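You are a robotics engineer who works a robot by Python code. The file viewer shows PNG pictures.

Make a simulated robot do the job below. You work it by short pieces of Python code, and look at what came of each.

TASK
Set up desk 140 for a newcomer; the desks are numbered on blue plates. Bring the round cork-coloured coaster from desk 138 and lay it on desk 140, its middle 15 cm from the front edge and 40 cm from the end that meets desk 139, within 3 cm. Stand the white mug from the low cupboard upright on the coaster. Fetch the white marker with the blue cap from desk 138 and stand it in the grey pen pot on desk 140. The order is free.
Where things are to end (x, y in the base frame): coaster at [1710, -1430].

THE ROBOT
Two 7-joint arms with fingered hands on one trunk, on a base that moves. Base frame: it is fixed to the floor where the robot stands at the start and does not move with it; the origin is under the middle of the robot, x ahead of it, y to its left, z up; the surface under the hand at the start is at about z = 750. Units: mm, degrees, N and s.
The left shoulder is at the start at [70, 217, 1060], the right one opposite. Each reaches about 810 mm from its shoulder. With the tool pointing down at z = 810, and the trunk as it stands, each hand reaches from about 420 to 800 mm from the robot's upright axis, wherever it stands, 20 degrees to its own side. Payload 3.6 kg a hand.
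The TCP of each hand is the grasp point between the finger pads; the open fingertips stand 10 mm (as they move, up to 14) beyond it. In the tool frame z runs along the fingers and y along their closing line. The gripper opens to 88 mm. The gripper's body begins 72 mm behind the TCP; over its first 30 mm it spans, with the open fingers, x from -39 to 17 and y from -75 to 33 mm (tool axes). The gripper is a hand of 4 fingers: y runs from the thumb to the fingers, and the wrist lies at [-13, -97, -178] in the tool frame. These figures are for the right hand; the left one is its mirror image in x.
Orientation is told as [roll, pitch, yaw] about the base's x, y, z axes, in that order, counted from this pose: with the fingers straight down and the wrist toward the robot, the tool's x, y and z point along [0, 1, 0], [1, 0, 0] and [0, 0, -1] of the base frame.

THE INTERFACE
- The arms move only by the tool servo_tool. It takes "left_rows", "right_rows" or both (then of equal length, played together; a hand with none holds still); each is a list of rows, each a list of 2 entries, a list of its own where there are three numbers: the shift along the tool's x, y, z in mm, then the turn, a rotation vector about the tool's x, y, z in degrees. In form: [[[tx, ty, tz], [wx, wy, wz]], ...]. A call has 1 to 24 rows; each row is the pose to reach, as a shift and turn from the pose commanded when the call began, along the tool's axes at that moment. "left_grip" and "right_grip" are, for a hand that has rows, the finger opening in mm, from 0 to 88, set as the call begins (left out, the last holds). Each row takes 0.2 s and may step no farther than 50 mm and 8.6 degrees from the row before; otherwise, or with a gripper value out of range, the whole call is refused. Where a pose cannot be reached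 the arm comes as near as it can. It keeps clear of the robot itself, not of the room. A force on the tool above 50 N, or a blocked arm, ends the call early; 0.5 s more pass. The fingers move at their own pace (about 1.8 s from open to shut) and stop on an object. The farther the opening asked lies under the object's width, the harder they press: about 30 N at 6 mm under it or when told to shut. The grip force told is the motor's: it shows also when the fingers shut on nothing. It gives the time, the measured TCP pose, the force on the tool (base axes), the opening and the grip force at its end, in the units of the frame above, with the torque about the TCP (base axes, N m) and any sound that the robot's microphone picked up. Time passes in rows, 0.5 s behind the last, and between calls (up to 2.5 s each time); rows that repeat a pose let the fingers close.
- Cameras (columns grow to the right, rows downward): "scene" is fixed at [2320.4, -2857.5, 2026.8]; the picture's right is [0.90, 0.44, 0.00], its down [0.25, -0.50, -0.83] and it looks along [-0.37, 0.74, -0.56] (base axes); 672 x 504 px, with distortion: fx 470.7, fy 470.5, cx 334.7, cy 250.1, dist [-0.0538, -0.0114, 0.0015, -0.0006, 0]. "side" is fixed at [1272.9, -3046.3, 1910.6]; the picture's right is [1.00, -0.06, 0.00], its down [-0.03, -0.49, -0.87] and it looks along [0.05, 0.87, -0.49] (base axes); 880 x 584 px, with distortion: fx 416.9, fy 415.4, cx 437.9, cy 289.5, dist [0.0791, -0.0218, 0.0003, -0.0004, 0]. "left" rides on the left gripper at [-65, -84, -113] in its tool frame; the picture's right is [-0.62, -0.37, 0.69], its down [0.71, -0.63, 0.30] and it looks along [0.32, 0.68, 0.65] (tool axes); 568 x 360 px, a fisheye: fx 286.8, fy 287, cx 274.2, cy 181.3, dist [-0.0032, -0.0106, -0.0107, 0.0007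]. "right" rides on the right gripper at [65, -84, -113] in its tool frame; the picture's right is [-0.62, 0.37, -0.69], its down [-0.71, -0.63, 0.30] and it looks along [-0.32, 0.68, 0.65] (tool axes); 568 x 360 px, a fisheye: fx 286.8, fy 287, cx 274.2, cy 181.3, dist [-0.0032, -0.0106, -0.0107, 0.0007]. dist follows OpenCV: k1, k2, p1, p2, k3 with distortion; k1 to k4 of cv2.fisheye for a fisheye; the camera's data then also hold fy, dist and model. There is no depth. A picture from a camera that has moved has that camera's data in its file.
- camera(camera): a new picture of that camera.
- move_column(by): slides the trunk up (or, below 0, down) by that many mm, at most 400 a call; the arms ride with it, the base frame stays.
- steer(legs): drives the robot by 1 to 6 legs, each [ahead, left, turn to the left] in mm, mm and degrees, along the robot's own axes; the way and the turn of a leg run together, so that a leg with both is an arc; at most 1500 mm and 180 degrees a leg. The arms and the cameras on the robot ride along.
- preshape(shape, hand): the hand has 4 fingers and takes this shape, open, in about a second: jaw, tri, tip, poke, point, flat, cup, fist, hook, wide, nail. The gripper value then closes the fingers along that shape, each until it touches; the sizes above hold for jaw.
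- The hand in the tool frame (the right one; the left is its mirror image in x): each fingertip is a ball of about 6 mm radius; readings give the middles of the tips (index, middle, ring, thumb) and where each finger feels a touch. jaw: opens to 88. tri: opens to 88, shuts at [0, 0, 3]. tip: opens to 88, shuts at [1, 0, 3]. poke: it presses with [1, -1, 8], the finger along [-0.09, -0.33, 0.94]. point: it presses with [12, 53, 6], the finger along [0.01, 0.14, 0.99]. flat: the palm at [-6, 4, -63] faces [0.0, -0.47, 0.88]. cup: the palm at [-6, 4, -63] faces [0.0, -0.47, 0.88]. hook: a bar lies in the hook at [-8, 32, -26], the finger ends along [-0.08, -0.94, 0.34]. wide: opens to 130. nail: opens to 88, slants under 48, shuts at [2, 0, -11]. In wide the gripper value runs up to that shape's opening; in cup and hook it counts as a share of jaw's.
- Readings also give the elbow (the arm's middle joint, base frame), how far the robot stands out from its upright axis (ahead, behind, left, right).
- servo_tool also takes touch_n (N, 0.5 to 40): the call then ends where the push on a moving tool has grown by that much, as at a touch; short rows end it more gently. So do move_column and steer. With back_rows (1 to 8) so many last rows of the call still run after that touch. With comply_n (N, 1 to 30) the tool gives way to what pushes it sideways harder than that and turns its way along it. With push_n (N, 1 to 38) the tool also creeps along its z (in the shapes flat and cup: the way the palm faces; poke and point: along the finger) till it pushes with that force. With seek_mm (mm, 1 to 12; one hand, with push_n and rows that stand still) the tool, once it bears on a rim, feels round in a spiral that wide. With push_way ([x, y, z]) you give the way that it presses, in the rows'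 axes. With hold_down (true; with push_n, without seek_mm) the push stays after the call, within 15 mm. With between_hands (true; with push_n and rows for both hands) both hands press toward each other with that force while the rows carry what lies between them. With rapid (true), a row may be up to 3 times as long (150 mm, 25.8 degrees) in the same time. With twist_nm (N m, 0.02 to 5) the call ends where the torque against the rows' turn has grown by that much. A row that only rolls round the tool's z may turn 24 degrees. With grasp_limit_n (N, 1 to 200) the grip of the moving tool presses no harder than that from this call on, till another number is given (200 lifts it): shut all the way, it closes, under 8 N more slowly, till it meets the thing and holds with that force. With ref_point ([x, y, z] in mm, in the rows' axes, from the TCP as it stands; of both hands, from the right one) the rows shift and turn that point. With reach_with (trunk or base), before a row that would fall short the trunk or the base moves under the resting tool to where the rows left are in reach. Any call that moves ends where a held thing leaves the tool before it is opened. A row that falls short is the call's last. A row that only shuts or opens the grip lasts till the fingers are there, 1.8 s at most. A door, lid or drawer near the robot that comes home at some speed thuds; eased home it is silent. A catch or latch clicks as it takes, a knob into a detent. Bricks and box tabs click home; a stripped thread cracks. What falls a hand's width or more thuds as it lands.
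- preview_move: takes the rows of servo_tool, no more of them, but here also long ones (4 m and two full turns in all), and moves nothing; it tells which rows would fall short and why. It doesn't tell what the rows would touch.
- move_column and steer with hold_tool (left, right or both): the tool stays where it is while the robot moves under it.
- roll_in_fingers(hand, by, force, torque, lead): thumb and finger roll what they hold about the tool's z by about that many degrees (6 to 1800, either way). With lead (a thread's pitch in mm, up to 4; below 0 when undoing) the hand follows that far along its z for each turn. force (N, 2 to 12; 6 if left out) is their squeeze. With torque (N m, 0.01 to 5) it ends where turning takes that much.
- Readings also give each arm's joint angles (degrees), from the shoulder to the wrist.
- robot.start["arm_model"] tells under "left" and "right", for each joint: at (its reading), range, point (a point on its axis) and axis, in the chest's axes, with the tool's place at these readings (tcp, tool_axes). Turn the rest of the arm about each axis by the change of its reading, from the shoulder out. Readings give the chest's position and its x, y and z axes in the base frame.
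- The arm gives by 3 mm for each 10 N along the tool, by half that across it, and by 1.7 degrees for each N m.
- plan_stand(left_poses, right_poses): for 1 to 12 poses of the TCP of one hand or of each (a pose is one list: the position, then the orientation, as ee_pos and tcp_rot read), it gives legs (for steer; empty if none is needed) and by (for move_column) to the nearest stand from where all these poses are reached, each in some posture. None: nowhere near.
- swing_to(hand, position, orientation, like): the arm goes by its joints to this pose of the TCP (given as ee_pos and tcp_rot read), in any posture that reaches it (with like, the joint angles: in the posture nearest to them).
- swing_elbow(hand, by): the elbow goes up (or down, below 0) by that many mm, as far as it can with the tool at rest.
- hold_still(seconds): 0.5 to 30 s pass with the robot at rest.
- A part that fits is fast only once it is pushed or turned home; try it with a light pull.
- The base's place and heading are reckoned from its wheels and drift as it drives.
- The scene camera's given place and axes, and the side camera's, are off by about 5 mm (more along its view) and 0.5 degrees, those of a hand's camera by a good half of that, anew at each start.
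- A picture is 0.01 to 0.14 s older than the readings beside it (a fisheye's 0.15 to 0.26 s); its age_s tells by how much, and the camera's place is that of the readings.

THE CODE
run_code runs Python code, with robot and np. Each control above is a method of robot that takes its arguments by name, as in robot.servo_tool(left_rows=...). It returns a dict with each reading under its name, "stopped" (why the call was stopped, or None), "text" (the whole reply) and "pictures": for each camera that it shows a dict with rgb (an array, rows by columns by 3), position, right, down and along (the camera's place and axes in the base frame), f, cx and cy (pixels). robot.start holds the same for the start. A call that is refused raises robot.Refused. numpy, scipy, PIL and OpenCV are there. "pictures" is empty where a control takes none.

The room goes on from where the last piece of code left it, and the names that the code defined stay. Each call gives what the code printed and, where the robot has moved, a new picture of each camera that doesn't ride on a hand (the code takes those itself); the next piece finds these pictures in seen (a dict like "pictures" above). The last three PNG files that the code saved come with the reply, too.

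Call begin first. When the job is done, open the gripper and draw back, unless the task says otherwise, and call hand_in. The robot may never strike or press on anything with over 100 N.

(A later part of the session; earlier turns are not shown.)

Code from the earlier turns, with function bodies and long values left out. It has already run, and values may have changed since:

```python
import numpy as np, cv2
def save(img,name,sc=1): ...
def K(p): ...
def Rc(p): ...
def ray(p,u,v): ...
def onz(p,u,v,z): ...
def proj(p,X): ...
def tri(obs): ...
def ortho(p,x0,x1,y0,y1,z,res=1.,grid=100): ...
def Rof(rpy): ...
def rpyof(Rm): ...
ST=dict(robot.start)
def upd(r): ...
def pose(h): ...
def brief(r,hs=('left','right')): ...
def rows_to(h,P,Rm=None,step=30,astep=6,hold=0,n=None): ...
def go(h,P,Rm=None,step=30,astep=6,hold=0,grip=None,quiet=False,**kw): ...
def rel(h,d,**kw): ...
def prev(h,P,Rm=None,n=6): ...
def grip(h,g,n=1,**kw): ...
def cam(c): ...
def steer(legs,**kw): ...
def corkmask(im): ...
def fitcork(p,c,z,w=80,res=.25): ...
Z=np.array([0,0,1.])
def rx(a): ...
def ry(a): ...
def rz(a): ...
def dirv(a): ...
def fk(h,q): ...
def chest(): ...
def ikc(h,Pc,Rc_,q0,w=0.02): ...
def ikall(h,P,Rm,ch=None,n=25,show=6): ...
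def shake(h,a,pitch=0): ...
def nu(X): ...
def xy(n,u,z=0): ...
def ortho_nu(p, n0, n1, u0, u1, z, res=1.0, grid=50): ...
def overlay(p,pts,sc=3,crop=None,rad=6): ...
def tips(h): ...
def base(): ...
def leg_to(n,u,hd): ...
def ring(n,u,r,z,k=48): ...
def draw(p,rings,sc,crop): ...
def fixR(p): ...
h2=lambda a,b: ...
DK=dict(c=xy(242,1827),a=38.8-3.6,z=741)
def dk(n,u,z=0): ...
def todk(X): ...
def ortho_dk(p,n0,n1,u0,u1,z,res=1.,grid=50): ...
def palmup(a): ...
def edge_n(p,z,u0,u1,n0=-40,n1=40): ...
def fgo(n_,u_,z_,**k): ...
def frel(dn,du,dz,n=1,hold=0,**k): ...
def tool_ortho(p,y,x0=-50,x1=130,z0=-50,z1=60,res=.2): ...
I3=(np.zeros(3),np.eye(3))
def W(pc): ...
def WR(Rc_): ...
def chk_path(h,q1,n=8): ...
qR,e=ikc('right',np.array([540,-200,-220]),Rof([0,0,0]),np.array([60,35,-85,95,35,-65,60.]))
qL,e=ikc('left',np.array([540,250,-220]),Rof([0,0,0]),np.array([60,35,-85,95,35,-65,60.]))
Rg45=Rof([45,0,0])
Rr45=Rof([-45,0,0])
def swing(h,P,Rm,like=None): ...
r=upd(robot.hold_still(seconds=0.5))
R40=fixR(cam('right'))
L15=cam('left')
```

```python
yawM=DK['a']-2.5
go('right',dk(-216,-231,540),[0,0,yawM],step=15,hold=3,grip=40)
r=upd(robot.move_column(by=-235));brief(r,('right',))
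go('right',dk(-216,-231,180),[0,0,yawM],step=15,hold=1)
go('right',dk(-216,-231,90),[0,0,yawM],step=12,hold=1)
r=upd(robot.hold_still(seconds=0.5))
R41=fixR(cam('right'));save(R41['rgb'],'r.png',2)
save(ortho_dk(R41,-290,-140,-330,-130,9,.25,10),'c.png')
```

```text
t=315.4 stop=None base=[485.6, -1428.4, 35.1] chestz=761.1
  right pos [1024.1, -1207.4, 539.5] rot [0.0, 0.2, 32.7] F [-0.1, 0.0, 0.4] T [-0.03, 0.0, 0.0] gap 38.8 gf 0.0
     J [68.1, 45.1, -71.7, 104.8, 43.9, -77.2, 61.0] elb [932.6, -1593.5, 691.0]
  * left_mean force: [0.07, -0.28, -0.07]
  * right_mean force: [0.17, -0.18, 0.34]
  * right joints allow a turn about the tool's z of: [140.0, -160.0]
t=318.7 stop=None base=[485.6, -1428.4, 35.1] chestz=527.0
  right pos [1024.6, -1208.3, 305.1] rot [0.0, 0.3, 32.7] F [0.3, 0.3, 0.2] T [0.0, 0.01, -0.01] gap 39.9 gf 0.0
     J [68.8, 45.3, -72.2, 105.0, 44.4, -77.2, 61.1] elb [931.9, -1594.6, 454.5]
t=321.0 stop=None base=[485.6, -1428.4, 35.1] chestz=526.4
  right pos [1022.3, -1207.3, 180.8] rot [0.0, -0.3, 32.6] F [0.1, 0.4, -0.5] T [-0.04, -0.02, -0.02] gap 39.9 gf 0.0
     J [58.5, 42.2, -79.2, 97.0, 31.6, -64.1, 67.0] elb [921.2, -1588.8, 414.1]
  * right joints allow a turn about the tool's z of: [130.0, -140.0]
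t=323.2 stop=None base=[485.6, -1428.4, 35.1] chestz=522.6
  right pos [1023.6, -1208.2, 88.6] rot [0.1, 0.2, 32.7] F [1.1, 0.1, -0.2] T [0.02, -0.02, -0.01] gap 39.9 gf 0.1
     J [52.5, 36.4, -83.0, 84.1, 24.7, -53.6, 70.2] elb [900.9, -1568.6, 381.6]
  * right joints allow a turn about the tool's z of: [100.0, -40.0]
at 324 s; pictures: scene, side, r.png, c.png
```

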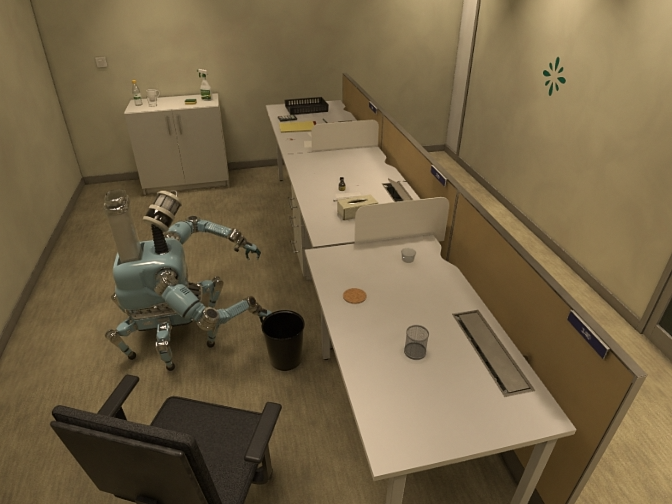

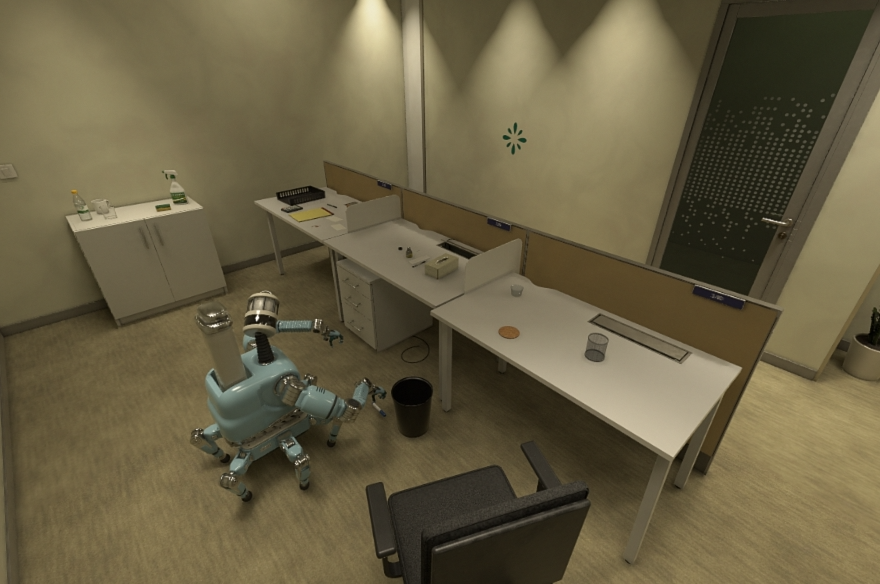

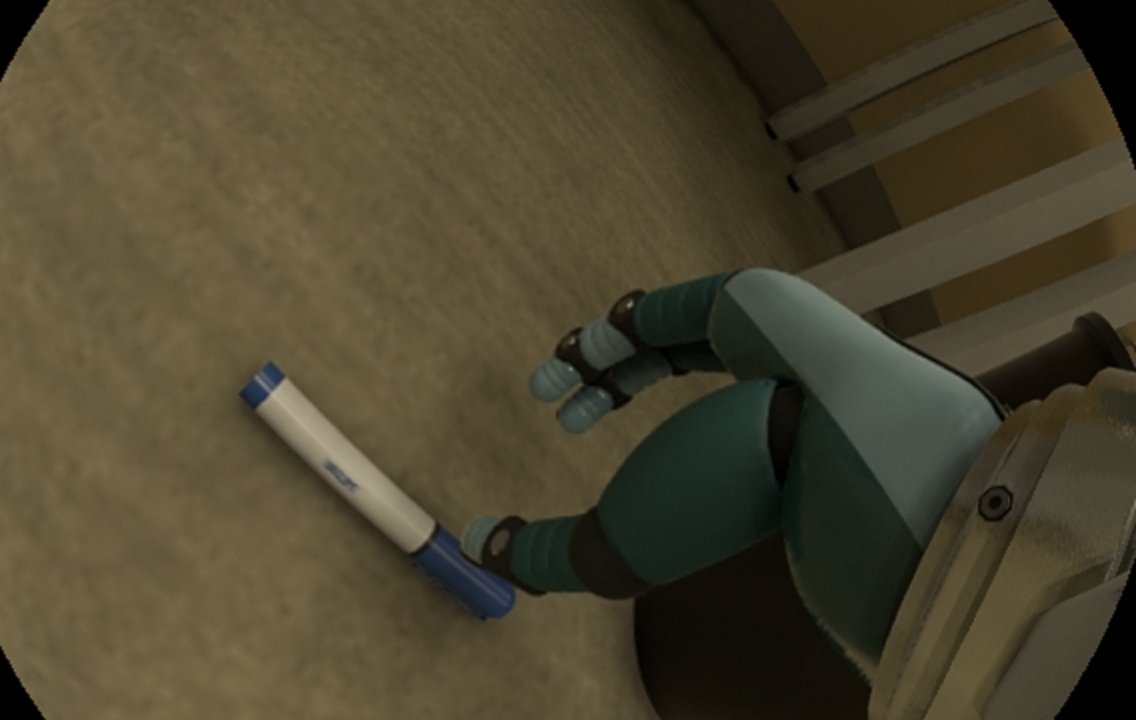

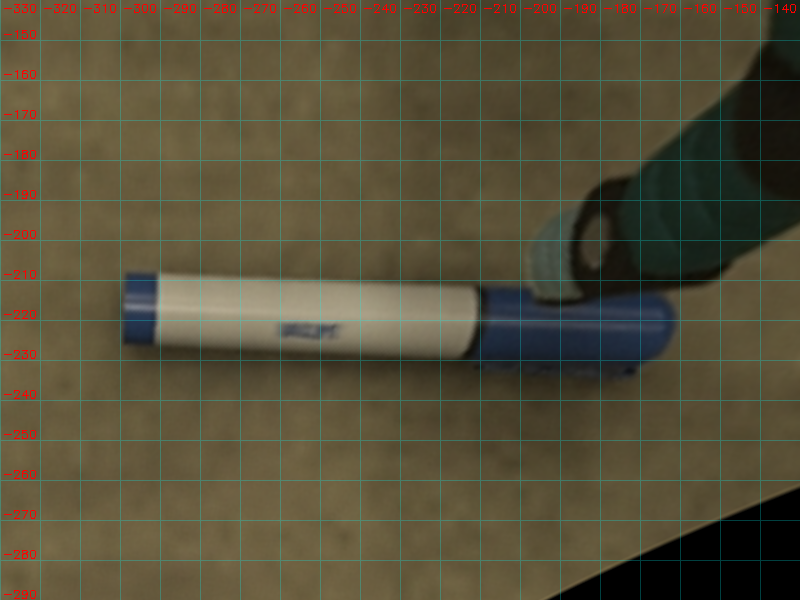

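```python
cp,cR=chest()
Hg=W([560,30,0]);Hg[2]=130
RG=WR(Rg45);RR=WR(Rr45)
Hr=Hg+RG[:,0]*54
prev('left',Hr-RR[:,2]*100,RR);prev('left',Hr,RR);prev('right',Hg,RG)
go('left',Hr-RR[:,2]*110,RR,step=20,astep=5,hold=1)
go('right',dk(-220,-228,30),[0,0,yawM],step=10,hold=1)
go('right',dk(-220,-228,4),[0,0,yawM],step=1.3,touch_n=2)
r=upd(robot.hold_still(seconds=0.5));brief(r,('right',))
R42=fixR(cam('right'));save(R42['rgb'],'r.png',2)
```

```text
every row is in reach
left fingertips at the last pose, as now bent (base frame): [[886.0, -982.0, 242.0], [880.0, -973.0, 231.0], [826.0, -956.0, 257.0], [836.0, -1010.0, 237.0]]
every row is in reach
left fingertips at the last pose, as now bent (base frame): [[927.0, -1040.0, 171.0], [921.0, -1031.0, 161.0], [867.0, -1014.0, 186.0], [877.0, -1068.0, 166.0]]
every row is in reach
right fingertips at the last pose, as now bent (base frame): [[939.0, -1060.0, 133.0], [944.0, -1068.0, 123.0], [944.0, -1123.0, 148.0], [898.0, -1095.0, 128.0]]
t=326.1 stop=None base=[485.6, -1428.4, 35.1] chestz=522.6
  left pos [854.7, -985.1, 246.5] rot [-45.2, -0.1, 35.4] F [0.4, 0.6, 0.3] T [0.03, 0.02, 0.01] gap 43.5 gf 0.1
     J [48.8, 61.9, -67.2, 100.7, 81.0, -24.3, 44.8] elb [380.4, -949.2, 431.9]
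  * left joints allow a turn about the tool's z of: [0.0, -170.0]
t=327.7 stop=None base=[485.6, -1428.4, 35.1] chestz=522.6
  right pos [1024.0, -1212.7, 29.9] rot [0.1, -0.2, 32.8] F [0.6, -0.7, 0.2] T [-0.01, 0.04, 0.01] gap 39.9 gf 0.0
     J [47.4, 31.7, -83.5, 73.9, 18.7, -46.5, 72.7] elb [884.7, -1558.1, 355.7]
  * right joints allow a turn about the tool's z of: [20.0, -30.0]
t=331.8 stop=stopped in row 18 (right hand): the force on the tool changed by as much as was asked; the commanded pose now lies on the row's line, as far along as the tool got base=[485.6, -1428.4, 35.1] chestz=522.6
  right pos [1022.1, -1210.6, 9.6] rot [0.0, -0.2, 32.7] F [-0.2, -0.4, 0.4] T [0.02, 0.0, 0.0] gap 40.3 gf 0.0
     J [45.9, 29.2, -83.4, 69.2, 17.0, -43.9, 73.3] elb [874.0, -1549.2, 347.2]
  * right_touch: [None, None, None, [2.3, -30.3, 10.6]]
  * right joints allow a turn about the tool's z of: [0.0, -30.0]
  * stopped in row 18 (right hand): the force on the tool changed by as much as was asked; the commanded pose now lies on the row's line, as far along as the tool got
t=332.4 stop=None base=[485.6, -1428.4, 35.1] chestz=522.6
  right pos [1022.1, -1210.6, 9.6] rot [0.0, -0.2, 32.7] F [-0.1, -0.6, -0.5] T [0.0, -0.01, 0.01] gap 40.3 gf 0.0
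     J [45.9, 29.2, -83.4, 69.3, 17.0, -43.9, 73.3] elb [874.0, -1549.2, 347.2]
  * left_mean force: [0.37, -0.3, -0.28]
  * right_mean force: [0.17, -0.26, 0.66]
  * right_touch: [None, None, None, [2.8, -30.5, 10.3]]
at 332 s; pictures: scene, side, r.png
```

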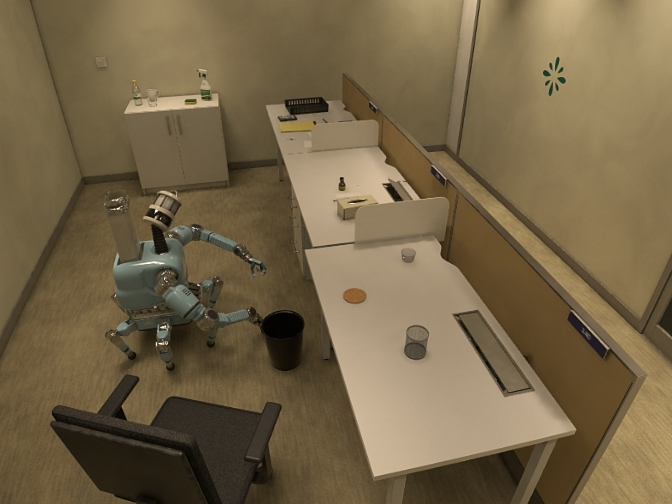

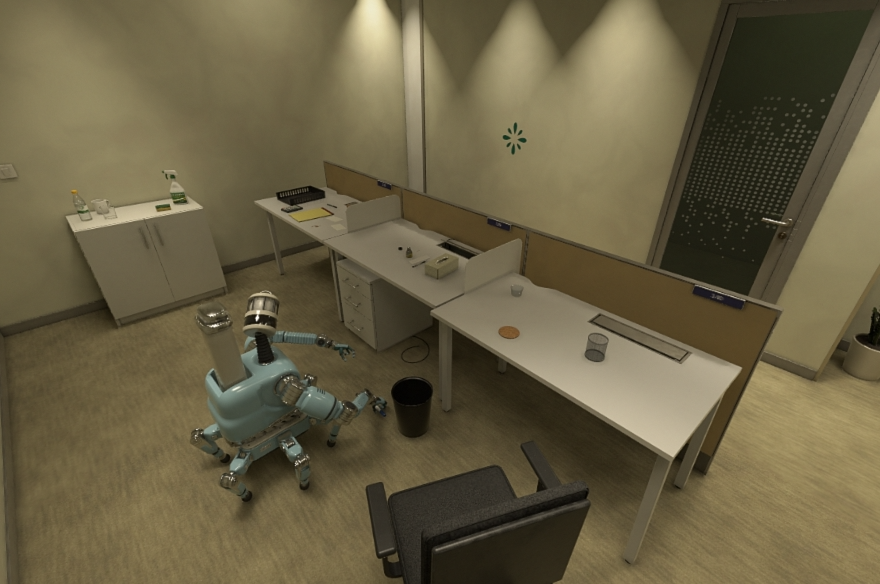

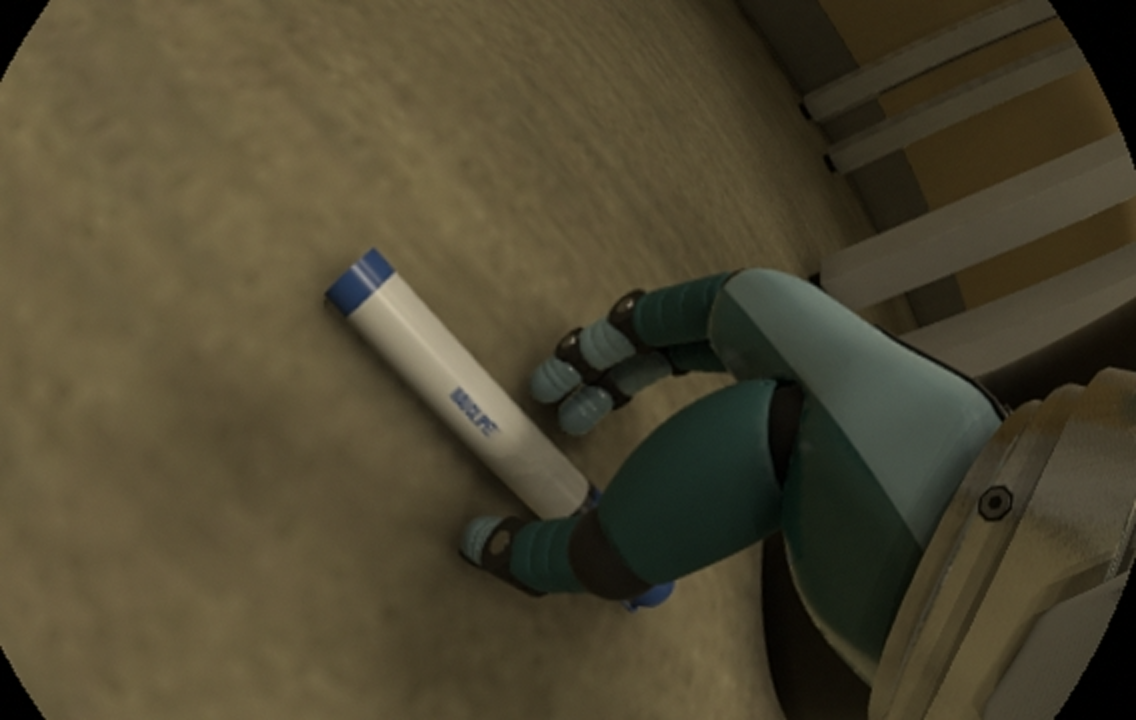

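```python
r=upd(robot.servo_tool(right_rows=[[[0,0,-2.0],[0,0,0]]]*2))
r=upd(robot.servo_tool(right_rows=[[[0,0,0],[0,0,0]]]*7,right_grip=0,grasp_limit_n=12));brief(r,('right',));print(ST['right_fingertips'])
r=rel('right',Z*24,step=4,hold=1)
if not r['stopped'] and r['right_finger_gap']>5:
    rel('right',Z*60,step=15,quiet=True)
    go('right',Hg,RG,step=15,astep=5,hold=1)
    r=upd(robot.hold_still(seconds=0.5))
    R43=fixR(cam('right'));L16=cam('left');save(R43['rgb'],'r.png',2);save(L16['rgb'],'l.png',2)
```

```text
t=335.4 stop=None base=[485.6, -1428.4, 35.1] chestz=522.6
  right pos [1021.3, -1210.8, 12.5] rot [0.0, -0.2, 32.7] F [0.7, -0.2, 0.7] T [-0.02, 0.01, 0.0] gap 13.9 gf 11.8
     J [45.9, 29.4, -83.4, 69.8, 17.0, -44.3, 73.3] elb [877.7, -1548.6, 348.6]
  * left_mean force: [-0.02, -0.06, -0.02]
  * right_mean force: [-0.01, -0.17, 0.04]
  * right_touch: [[7.5, 9.2, 3.2], [-6.5, 9.2, 3.1], None, [0.2, -7.8, 2.0]]
  * right joints allow a turn about the tool's z of: [0.0, -30.0]
[[7.8, 11.6, 2.2], [-7.1, 13.6, 2.7], [-21.1, -5.4, -52.7], [0.1, -11.4, 1.7]]
t=336.9 stop=None base=[485.6, -1428.4, 35.1] chestz=522.6
  right pos [1021.6, -1212.7, 35.4] rot [0.0, -0.2, 32.7] F [0.7, 1.2, 0.1] T [-0.02, 0.0, 0.01] gap 13.9 gf 12.2
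     J [47.0, 32.3, -82.4, 75.5, 18.6, -47.6, 72.1] elb [884.6, -1559.5, 355.9]
  * right_touch: [[8.3, 8.9, 2.9], [-7.4, 9.0, 1.9], None, [0.0, -7.8, 2.3]]
  * right joints allow a turn about the tool's z of: [20.0, -30.0]
t=341.2 stop=None base=[485.6, -1428.4, 35.1] chestz=522.9
  right pos [917.7, -1081.4, 129.6] rot [45.1, 0.2, 35.0] F [-1.3, 0.4, -0.1] T [-0.01, -0.03, 0.03] gap 13.5 gf 12.0
     J [41.4, 29.1, -71.6, 81.7, 33.7, -22.1, 78.2] elb [870.2, -1553.0, 341.0]
  * right_touch: [[7.9, 9.1, 2.7], [-7.1, 8.0, 2.4], None, [1.6, -8.6, 3.8]]
  * right joints allow a turn about the tool's z of: [0.0, -80.0]
at 342 s; pictures: scene, side, r.png, l.png
```

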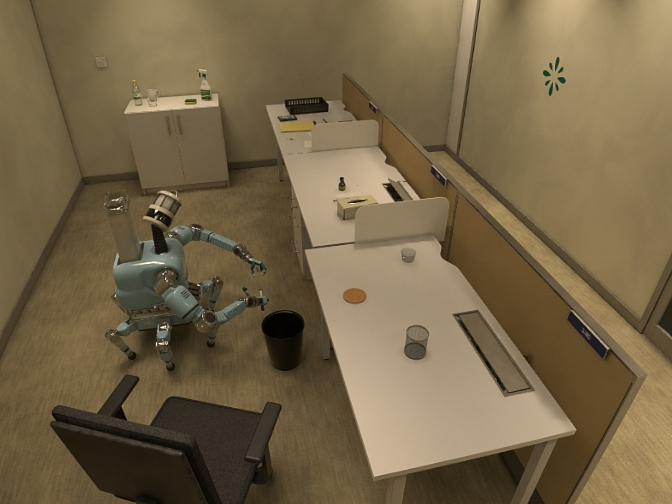

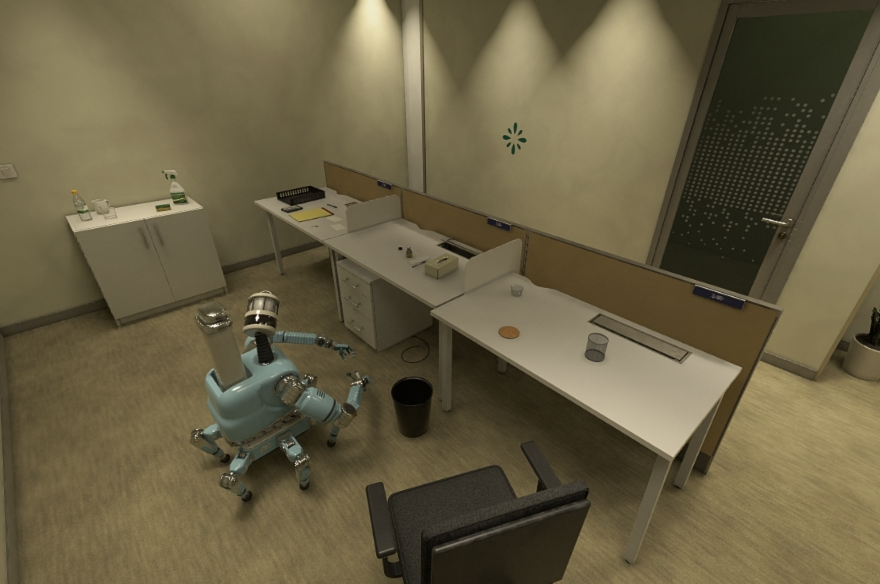

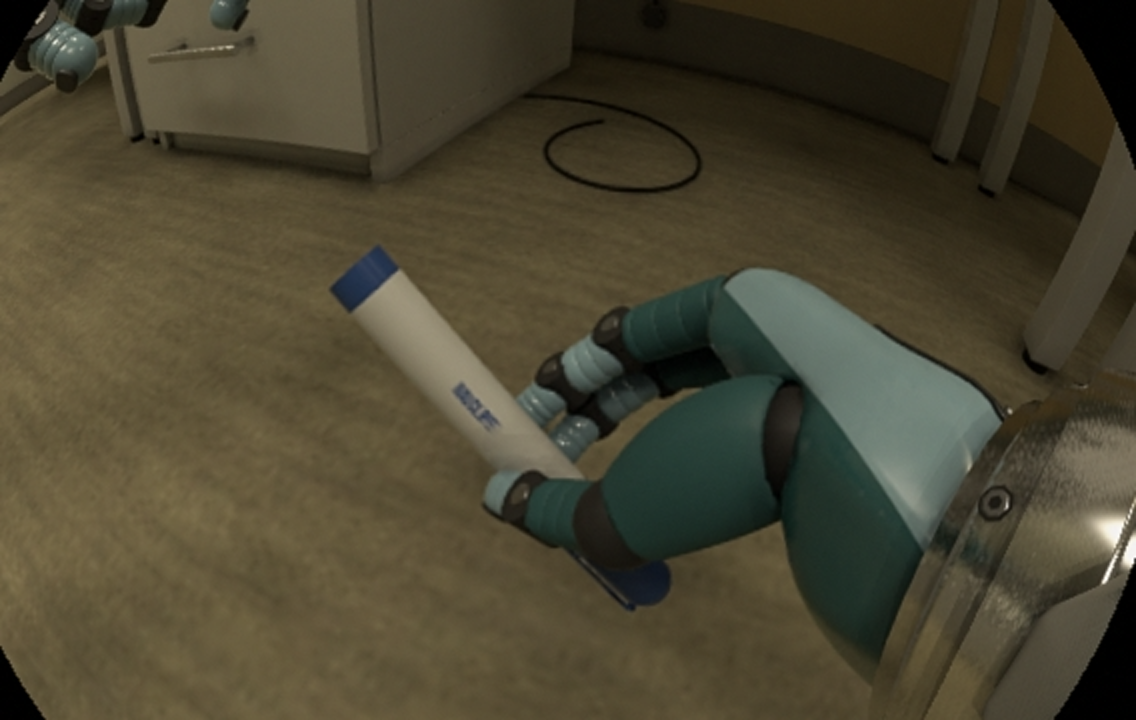

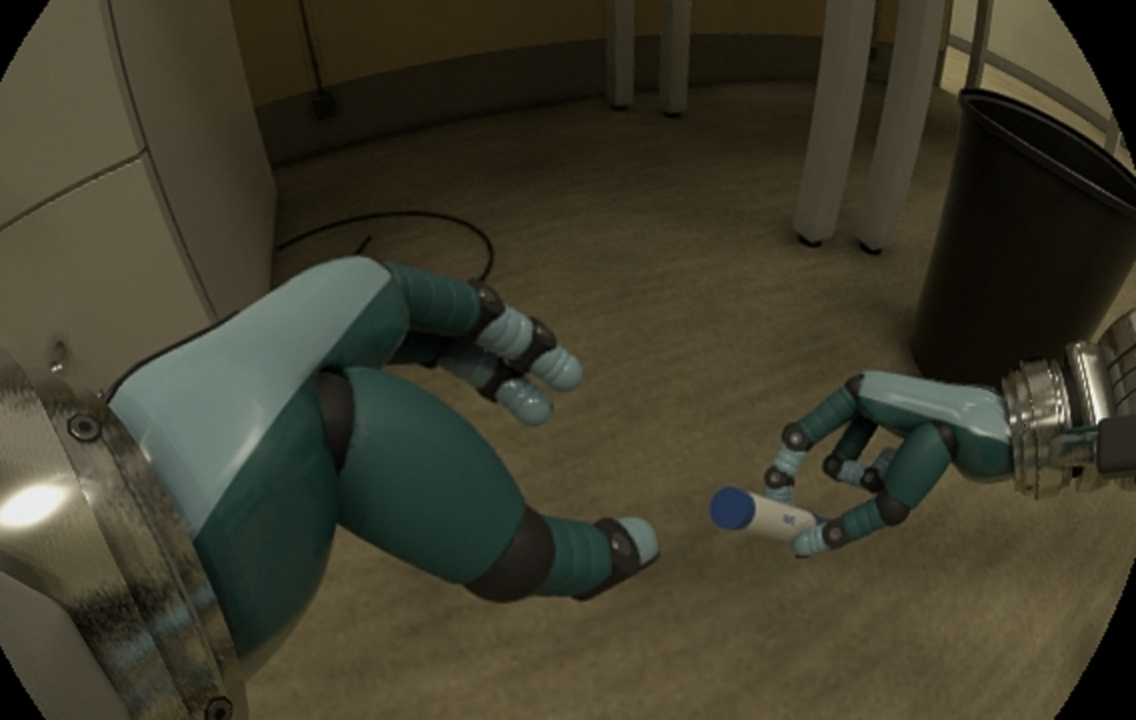

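```python
tp=tips('left');print([(proj(L16,t)[0]*2+.5).round() for t in tp])
X,e=tri([(R43,*h2(355.5,268.5)),(L16,*h2(733,509))])
pr,Rr_=pose('right');pl,Rl_=pose('left')
print(e,'in right',Rr_.T@(X-pr),'in left',Rl_.T@(X-pl))
print('axis pt in left',Rl_.T@(pr+Rr_@[0,.5,2.7]-pl))
go('left',Hr+RG[:,2]*2.7-RR[:,2]*45,RR,step=12,hold=1)
r=upd(robot.hold_still(seconds=0.5))
R44=fixR(cam('right'));L17=cam('left');save(R44['rgb'],'r.png',2);save(L17['rgb'],'l.png',2)
print([(proj(R44,t)[0]*2+.5).round() for t in tips('left')])
```

```text
[array([560., 381.]), array([526., 416.]), array([384., 506.]), array([624., 552.])]
[array([ 0.7, -0.9]), array([0. , 0.7])] in right [68.5  2.4 -0.7] in left [ 0.4 -1.7 95.4]
axis pt in left [  4.   -4.3 163.9]
t=343.2 stop=None base=[485.5, -1428.4, 35.1] chestz=522.9
  left pos [878.6, -1023.7, 196.1] rot [-45.1, -0.1, 35.0] F [0.1, 0.2, 0.7] T [-0.02, 0.0, 0.01] gap 43.5 gf 0.2
     J [45.1, 53.2, -69.0, 96.3, 67.1, -21.2, 53.5] elb [409.3, -962.0, 393.9]
  * right_touch: [[7.9, 7.3, 3.1], [-7.3, 9.8, 1.8], None, [-0.5, -7.8, 2.5]]
  * left joints allow a turn about the tool's z of: [0.0, -160.0]
[array([365., 138.]), array([338., 168.]), array([136., 126.]), array([193., 260.])]
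at 344 s; pictures: scene, side, r.png, l.png
```

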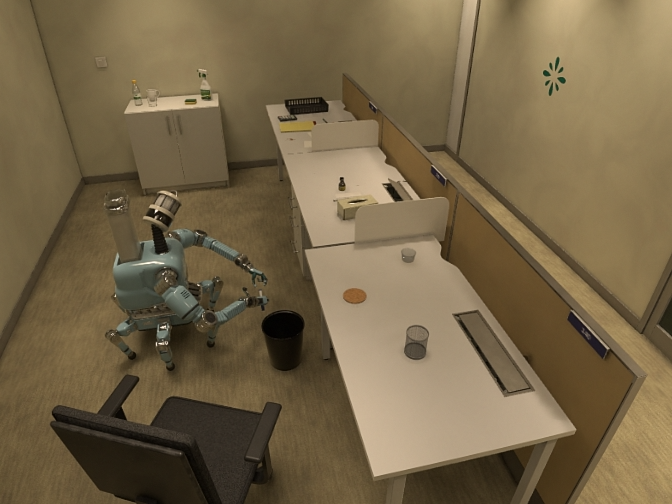

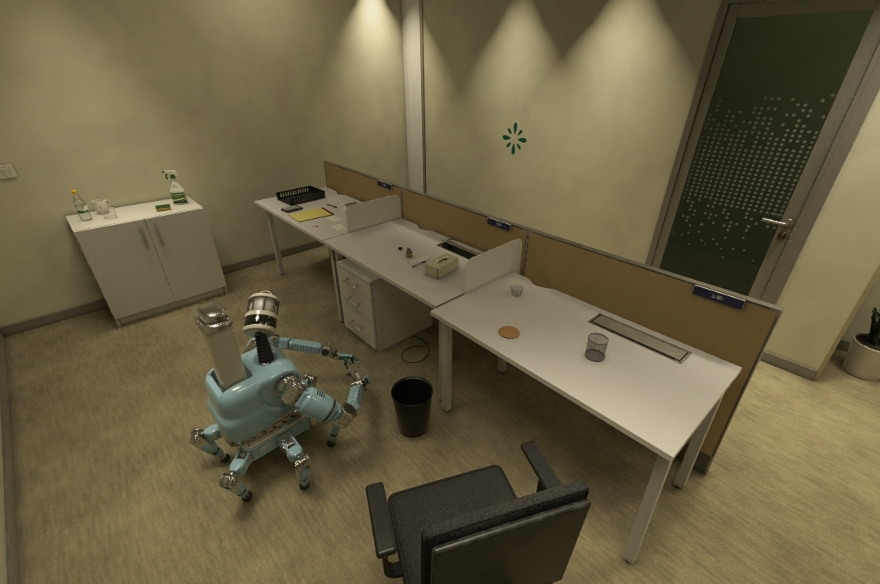

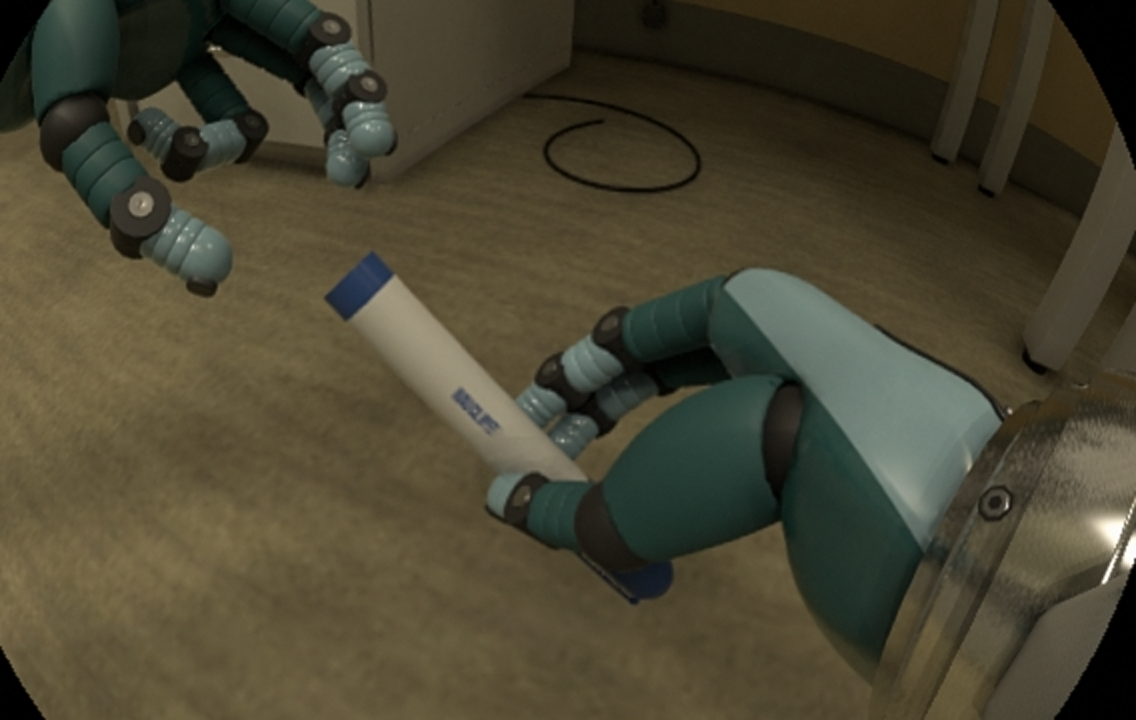

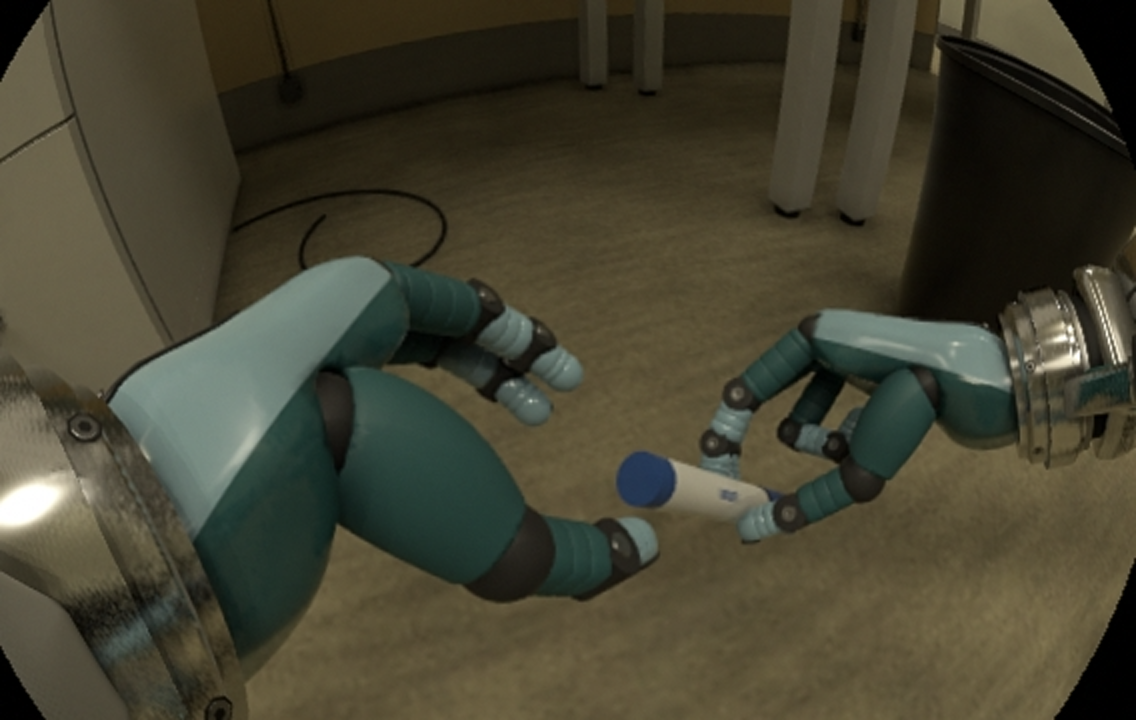

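```python
pl,Rl_=pose('left');Q={}
for nm,a,b in [('idx',(372,135),(563,372)),('mid',(345,165),(533,405)),('thumb',(208,255),(636,540)),('end',(349,275),(645,479)),('label',(476,411),(729,495))]:
    X,e=tri([(R44,*h2(*a)),(L17,*h2(*b))]);Q[nm]=Rl_.T@(X-pl);print(nm,Q[nm],e)
print(ST['left_fingertips'])
```

```text
idx [-9.7 30.4  3.5] [array([ 1.1, -1.6]), array([-0.1,  1.7])]
mid [ 4.8 30.1  3.1] [array([ 1.3, -1.8]), array([-0.,  2.])]
thumb [ -3.6 -26.3   3.9] [array([ 0.4, -0.5]), array([0.1, 0.5])]
end [-3.4 -1.2 28.1] [array([ 0.9, -1.2]), array([0.1, 1.1])]
label [-8.7 -5.1 72. ] [array([ 1. , -1.4]), array([0.1, 1.1])]
[[-8.0, 28.1, 3.3], [7.5, 28.2, 2.6], [21.0, -6.1, -47.6], [-0.3, -28.4, 2.0]]
at 344 s; pictures: none, as the robot has not moved
```

```python
rows=[[[-0.3,-3.8,0],[0,0,0]]]+[[[-0.3,-3.8,47*(i+1)/8],[0,0,0]] for i in range(8)];rows+=[rows[-1]]
r=upd(robot.servo_tool(left_rows=rows,left_grip=34));brief(r,('left',))
R45=fixR(cam('right'));L18=cam('left')
r=upd(robot.servo_tool(left_rows=[[[0,0,0],[0,0,0]]]*6,left_grip=0,grasp_limit_n=10));brief(r);print(ST['left_fingertips'])
R46=fixR(cam('right'));L19=cam('left')
save(np.hstack([R45['rgb'][40:300,60:340],R46['rgb'][40:300,60:340]]),'r.png',2.5);save(np.hstack([L18['rgb'][100:330,170:450],L19['rgb'][100:330,170:450]]),'l.png',2.5)
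```

```text
t=345.9 stop=None base=[485.6, -1428.4, 35.1] chestz=522.9
  left pos [895.8, -1052.8, 163.8] rot [-45.1, 0.0, 35.0] F [0.2, -0.4, 0.7] T [-0.01, -0.02, -0.02] gap 34.7 gf 0.1
     J [41.0, 46.4, -67.8, 92.6, 56.3, -20.6, 59.7] elb [428.3, -978.4, 372.1]
  * right_touch: [[7.0, 8.6, 3.0], [-6.9, 8.7, 2.0], None, [0.3, -8.2, 2.2]]
  * left joints allow a turn about the tool's z of: [0.0, -150.0]
t=348.3 stop=None base=[485.6, -1428.4, 35.1] chestz=522.9
  left pos [895.9, -1052.7, 164.2] rot [-45.1, -0.1, 35.0] F [-0.4, -0.2, 0.5] T [-0.01, 0.03, 0.02] gap 11.6 gf 7.6
     J [41.0, 46.5, -67.8, 92.6, 56.3, -20.7, 59.7] elb [428.3, -978.4, 372.1]
  right pos [917.9, -1081.5, 129.8] rot [45.1, 0.2, 35.0] F [0.2, 0.4, 0.0] T [0.0, -0.04, 0.01] gap 12.8 gf 12.2
     J [41.4, 29.1, -71.6, 81.8, 33.7, -22.2, 78.2] elb [870.2, -1553.0, 341.0]
  * left_mean force: [0.23, 0.04, 0.19]
  * left_touch: [[-5.4, 5.9, 2.8], [5.2, 9.9, 3.1], None, [1.1, -5.8, 2.4]]
  * right_mean force: [-0.17, 0.2, -0.25]
  * right_touch: [[6.5, 7.7, 3.2], [-7.3, 8.6, 1.9], None, [-0.2, -7.9, 1.4]]
  * left joints allow a turn about the tool's z of: [0.0, -150.0]
[[-6.2, 8.7, 2.7], [6.8, 14.5, 2.4], [20.7, -6.0, -51.4], [0.3, -10.2, 1.7]]
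at 348 s; pictures: scene, side, r.png, l.png
```

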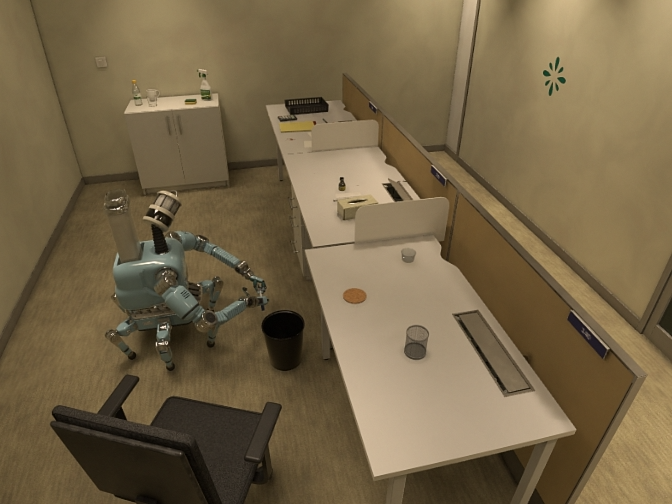

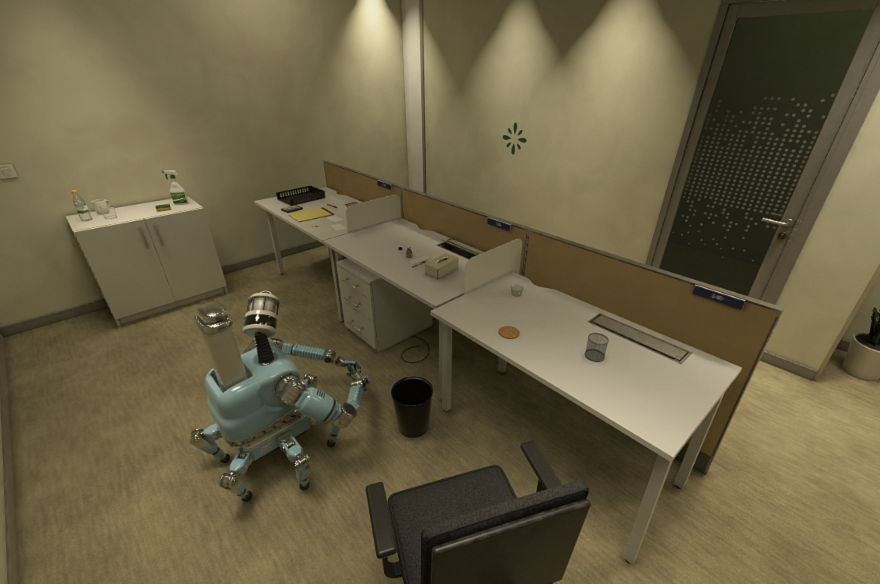

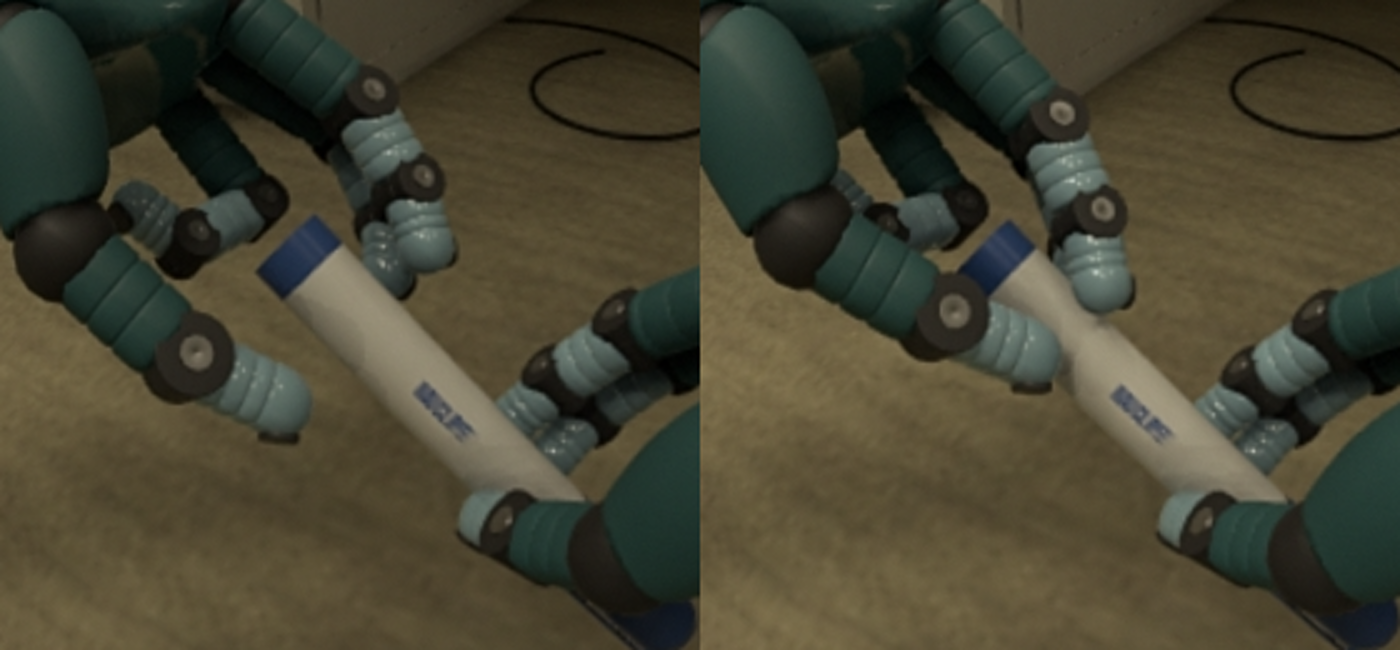

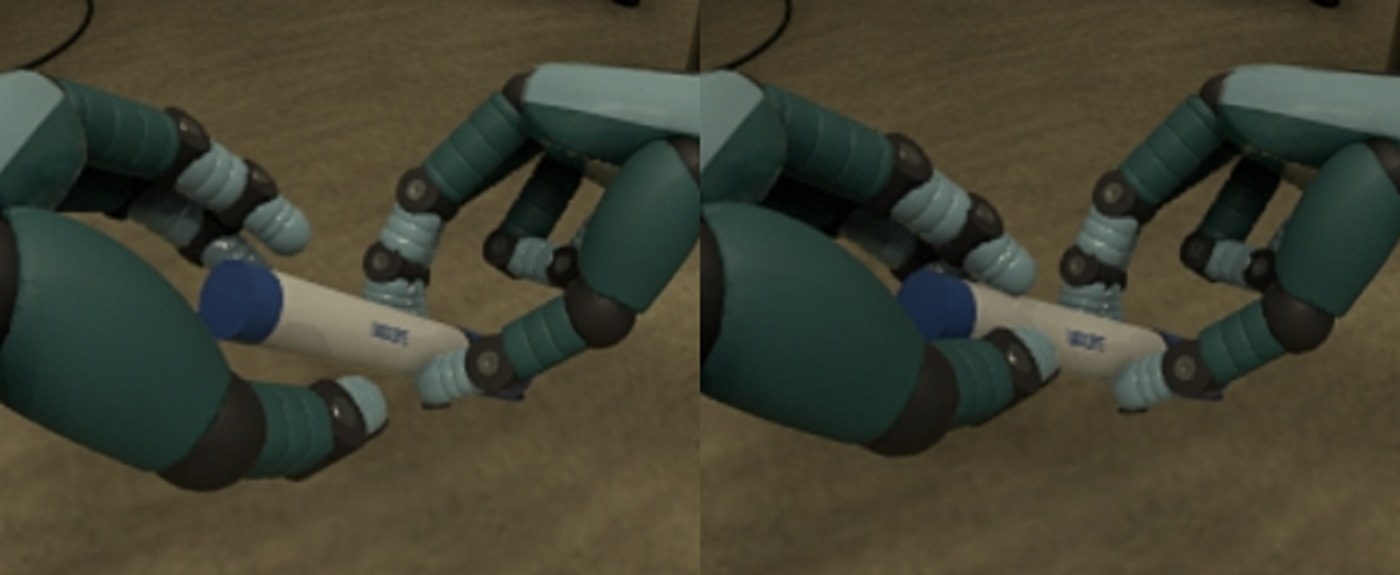

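```python
r=upd(robot.servo_tool(left_rows=[[[0,0,0],[0,0,0]]]*2+[[[2.3,1.2,0],[0,0,0]]]*3,left_grip=30))
r=upd(robot.servo_tool(left_rows=[[[0,0,0],[0,0,0]]]*7,left_grip=0,grasp_limit_n=10));brief(r);print(ST['left_fingertips'])
r=upd(robot.hold_still(seconds=0.5));print(r.get('left_touch'),r['left_fingertips'],r['left_gripper_force'])
R46=fixR(cam('right'));L19=cam('left')
save(np.hstack([R46['rgb'][70:300,60:340],L19['rgb'][100:330,170:450]]),'l.png',2.5)
```

```text
t=353.2 stop=None base=[485.6, -1428.4, 35.1] chestz=522.9
  left pos [896.0, -1050.3, 161.5] rot [-45.1, -0.1, 35.0] F [0.2, 1.3, -0.1] T [0.02, 0.0, 0.0] gap 9.6 gf 8.7
     J [41.3, 46.4, -68.2, 91.9, 57.3, -20.2, 58.8] elb [430.6, -975.8, 373.8]
  right pos [917.7, -1081.6, 129.9] rot [45.1, 0.1, 35.1] F [-0.3, -2.0, 0.0] T [0.0, -0.04, 0.01] gap 12.5 gf 12.0
     J [41.4, 29.1, -71.6, 81.8, 33.8, -22.1, 78.1] elb [871.5, -1556.1, 339.0]
  * left_mean force: [0.13, 0.34, -0.17]
  * left_touch: [[-4.8, 6.3, 2.6], [3.9, 5.7, 4.8], None, [0.4, -8.2, 2.6]]
  * right_mean force: [-0.4, -0.53, -0.16]
  * right_touch: [[6.9, 8.9, 3.4], [-7.3, 7.9, 1.9], None, [-0.4, -8.9, 2.8]]
  * left joints allow a turn about the tool's z of: [0.0, -150.0]
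[[-8.7, 9.3, 3.1], [7.4, 8.6, 3.8], [20.5, -3.4, -55.1], [-0.7, -13.0, 2.8]]
[[-5.3, 6.0, 2.8], [4.6, 5.5, 5.1], None, [0.2, -8.5, 1.9]] [[-8.7, 9.3, 3.1], [7.4, 8.6, 3.8], [20.5, -3.4, -55.1], [-0.7, -13.0, 2.8]] 9.9
at 354 s; pictures: scene, side, l.png
```

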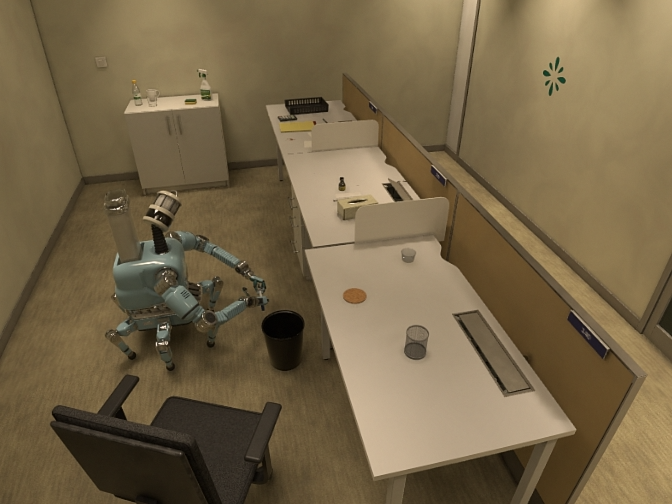

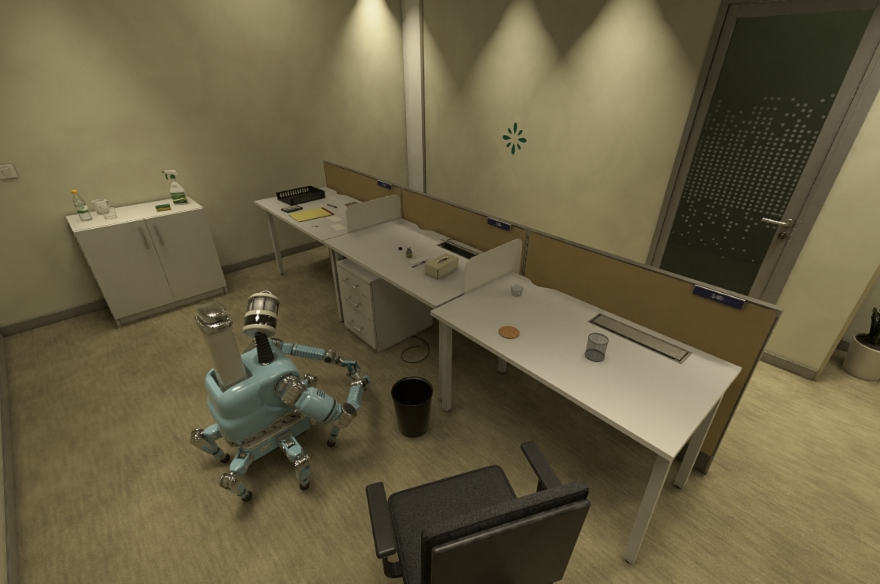

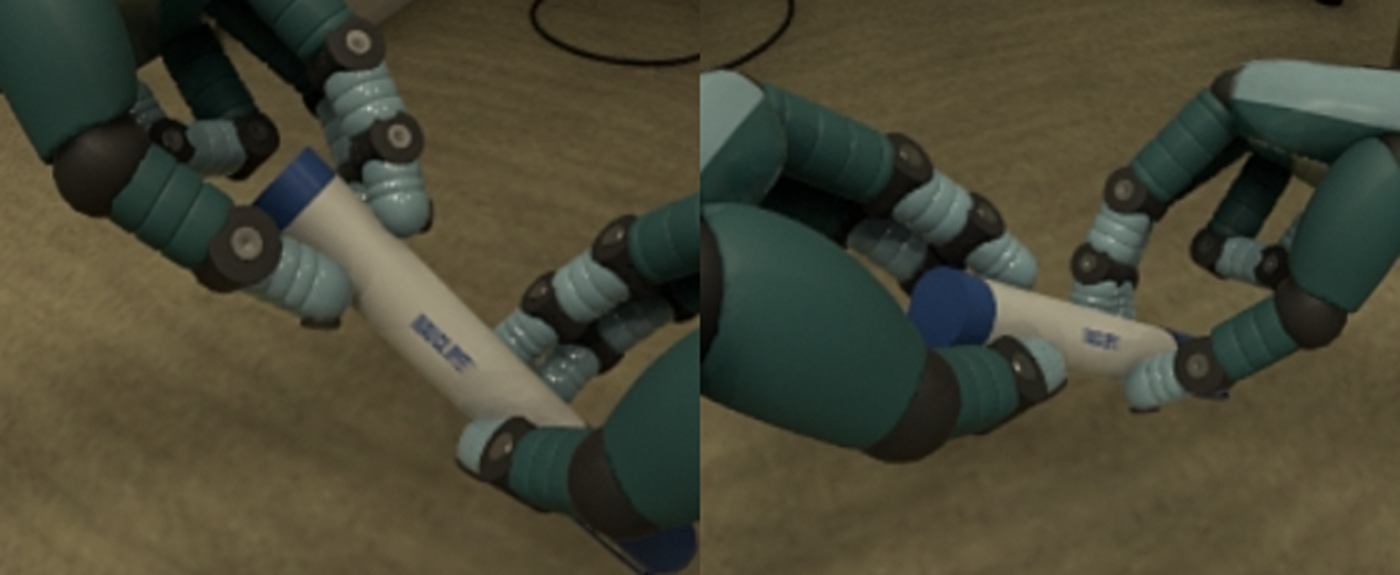

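```python
rows=[[[0,0,0],[0,0,0]]]*4+[[[0,0,-12*(i+1)],[0,0,0]] for i in range(9)]
r=upd(robot.servo_tool(right_rows=rows,right_grip=50));brief(r)
go('right',W([540,-220,-230]),WR(Rof([0,0,0])),step=20,astep=5)
Pl=W([560,100,0]);Pl[2]=170
go('left',Pl,WR(Rof([0,0,0])),step=10,astep=4,hold=1)
L20=cam('left')
for i in range(3):
    r=upd(robot.hold_still(seconds=15));print(r['time'],r.get('left_touch'),r['left_fingertips'],r['left_gripper_force'],r['left_finger_gap'])
L21=cam('left')
save(np.hstack([L20['rgb'][100:330,170:450],L21['rgb'][100:330,170:450]]),'l.png',2.5)
```

```text
t=357.9 stop=None base=[485.5, -1428.4, 35.1] chestz=522.7
  left pos [895.9, -1050.5, 161.5] rot [-45.1, -0.1, 35.0] F [0.4, 0.3, -0.6] T [0.0, 0.0, -0.02] gap 8.3 gf 10.4
     J [41.3, 46.4, -68.2, 92.0, 57.3, -20.2, 58.7] elb [430.6, -975.8, 373.8]
  right pos [961.3, -1143.6, 204.3] rot [45.1, 0.0, 35.0] F [0.6, -0.5, 0.7] T [-0.04, 0.03, 0.01] gap 50.5 gf 0.1
     J [49.8, 47.1, -73.8, 97.4, 49.7, -24.5, 73.4] elb [900.7, -1620.9, 395.8]
  * left_touch: [[-4.5, 5.9, 2.9], [4.3, 5.7, 5.9], None, [0.2, -9.1, 2.7]]
  * right joints allow a turn about the tool's z of: [160.0, -10.0]
t=360.4 stop=None base=[485.6, -1428.4, 35.1] chestz=523.0
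  right pos [1049.9, -1296.8, 294.5] rot [0.1, 0.4, 35.0] F [0.7, -0.4, 0.5] T [0.01, 0.01, -0.01] gap 50.5 gf 0.2
     J [68.7, 64.4, -74.8, 113.7, 51.0, -66.4, 54.5] elb [910.9, -1678.3, 478.1]
  * left_touch: [[-3.5, 5.7, 3.6], [5.6, 6.1, 4.8], None, [0.1, -8.6, 2.3]]
  * right joints allow a turn about the tool's z of: [130.0, -200.0]
t=363.4 stop=None base=[485.6, -1428.4, 35.1] chestz=522.4
  left pos [879.4, -1023.9, 170.8] rot [0.1, 0.2, 35.1] F [0.9, 0.2, 1.3] T [-0.02, 0.0, -0.01] gap 9.6 gf 10.4
     J [52.8, 38.1, -73.8, 97.2, 27.9, -66.9, 64.1] elb [486.9, -978.6, 387.7]
  * left_touch: [[-4.7, 5.9, 3.1], [5.8, 6.5, 4.2], None, [0.9, -9.6, 2.2]]
  * left joints allow a turn about the tool's z of: [140.0, -120.0]
378.4 [[-5.6, 5.4, 2.6], [5.1, 4.7, 4.7], None, [-1.7, -9.6, 3.4]] [[-8.7, 9.5, 2.9], [7.6, 7.6, 2.2], [20.5, -3.4, -55.1], [-1.2, -14.0, 3.2]] 9.6 8.7
393.4 [[-5.5, 6.1, 2.8], [7.0, 6.1, 3.1], None, [0.9, -8.7, 2.8]] [[-6.5, 10.4, 3.7], [7.6, 7.6, 2.2], [20.5, -3.4, -55.1], [0.1, -12.8, 3.5]] 9.0 8.6
408.4 [[-5.0, 7.2, 3.8], [5.6, 5.3, 4.4], None, [0.0, -9.2, 3.0]] [[-6.4, 8.4, 2.6], [7.6, 7.6, 2.2], [20.5, -3.4, -55.1], [-0.2, -13.1, 3.0]] 9.8 7.2
at 408 s; pictures: scene, side, l.png
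```

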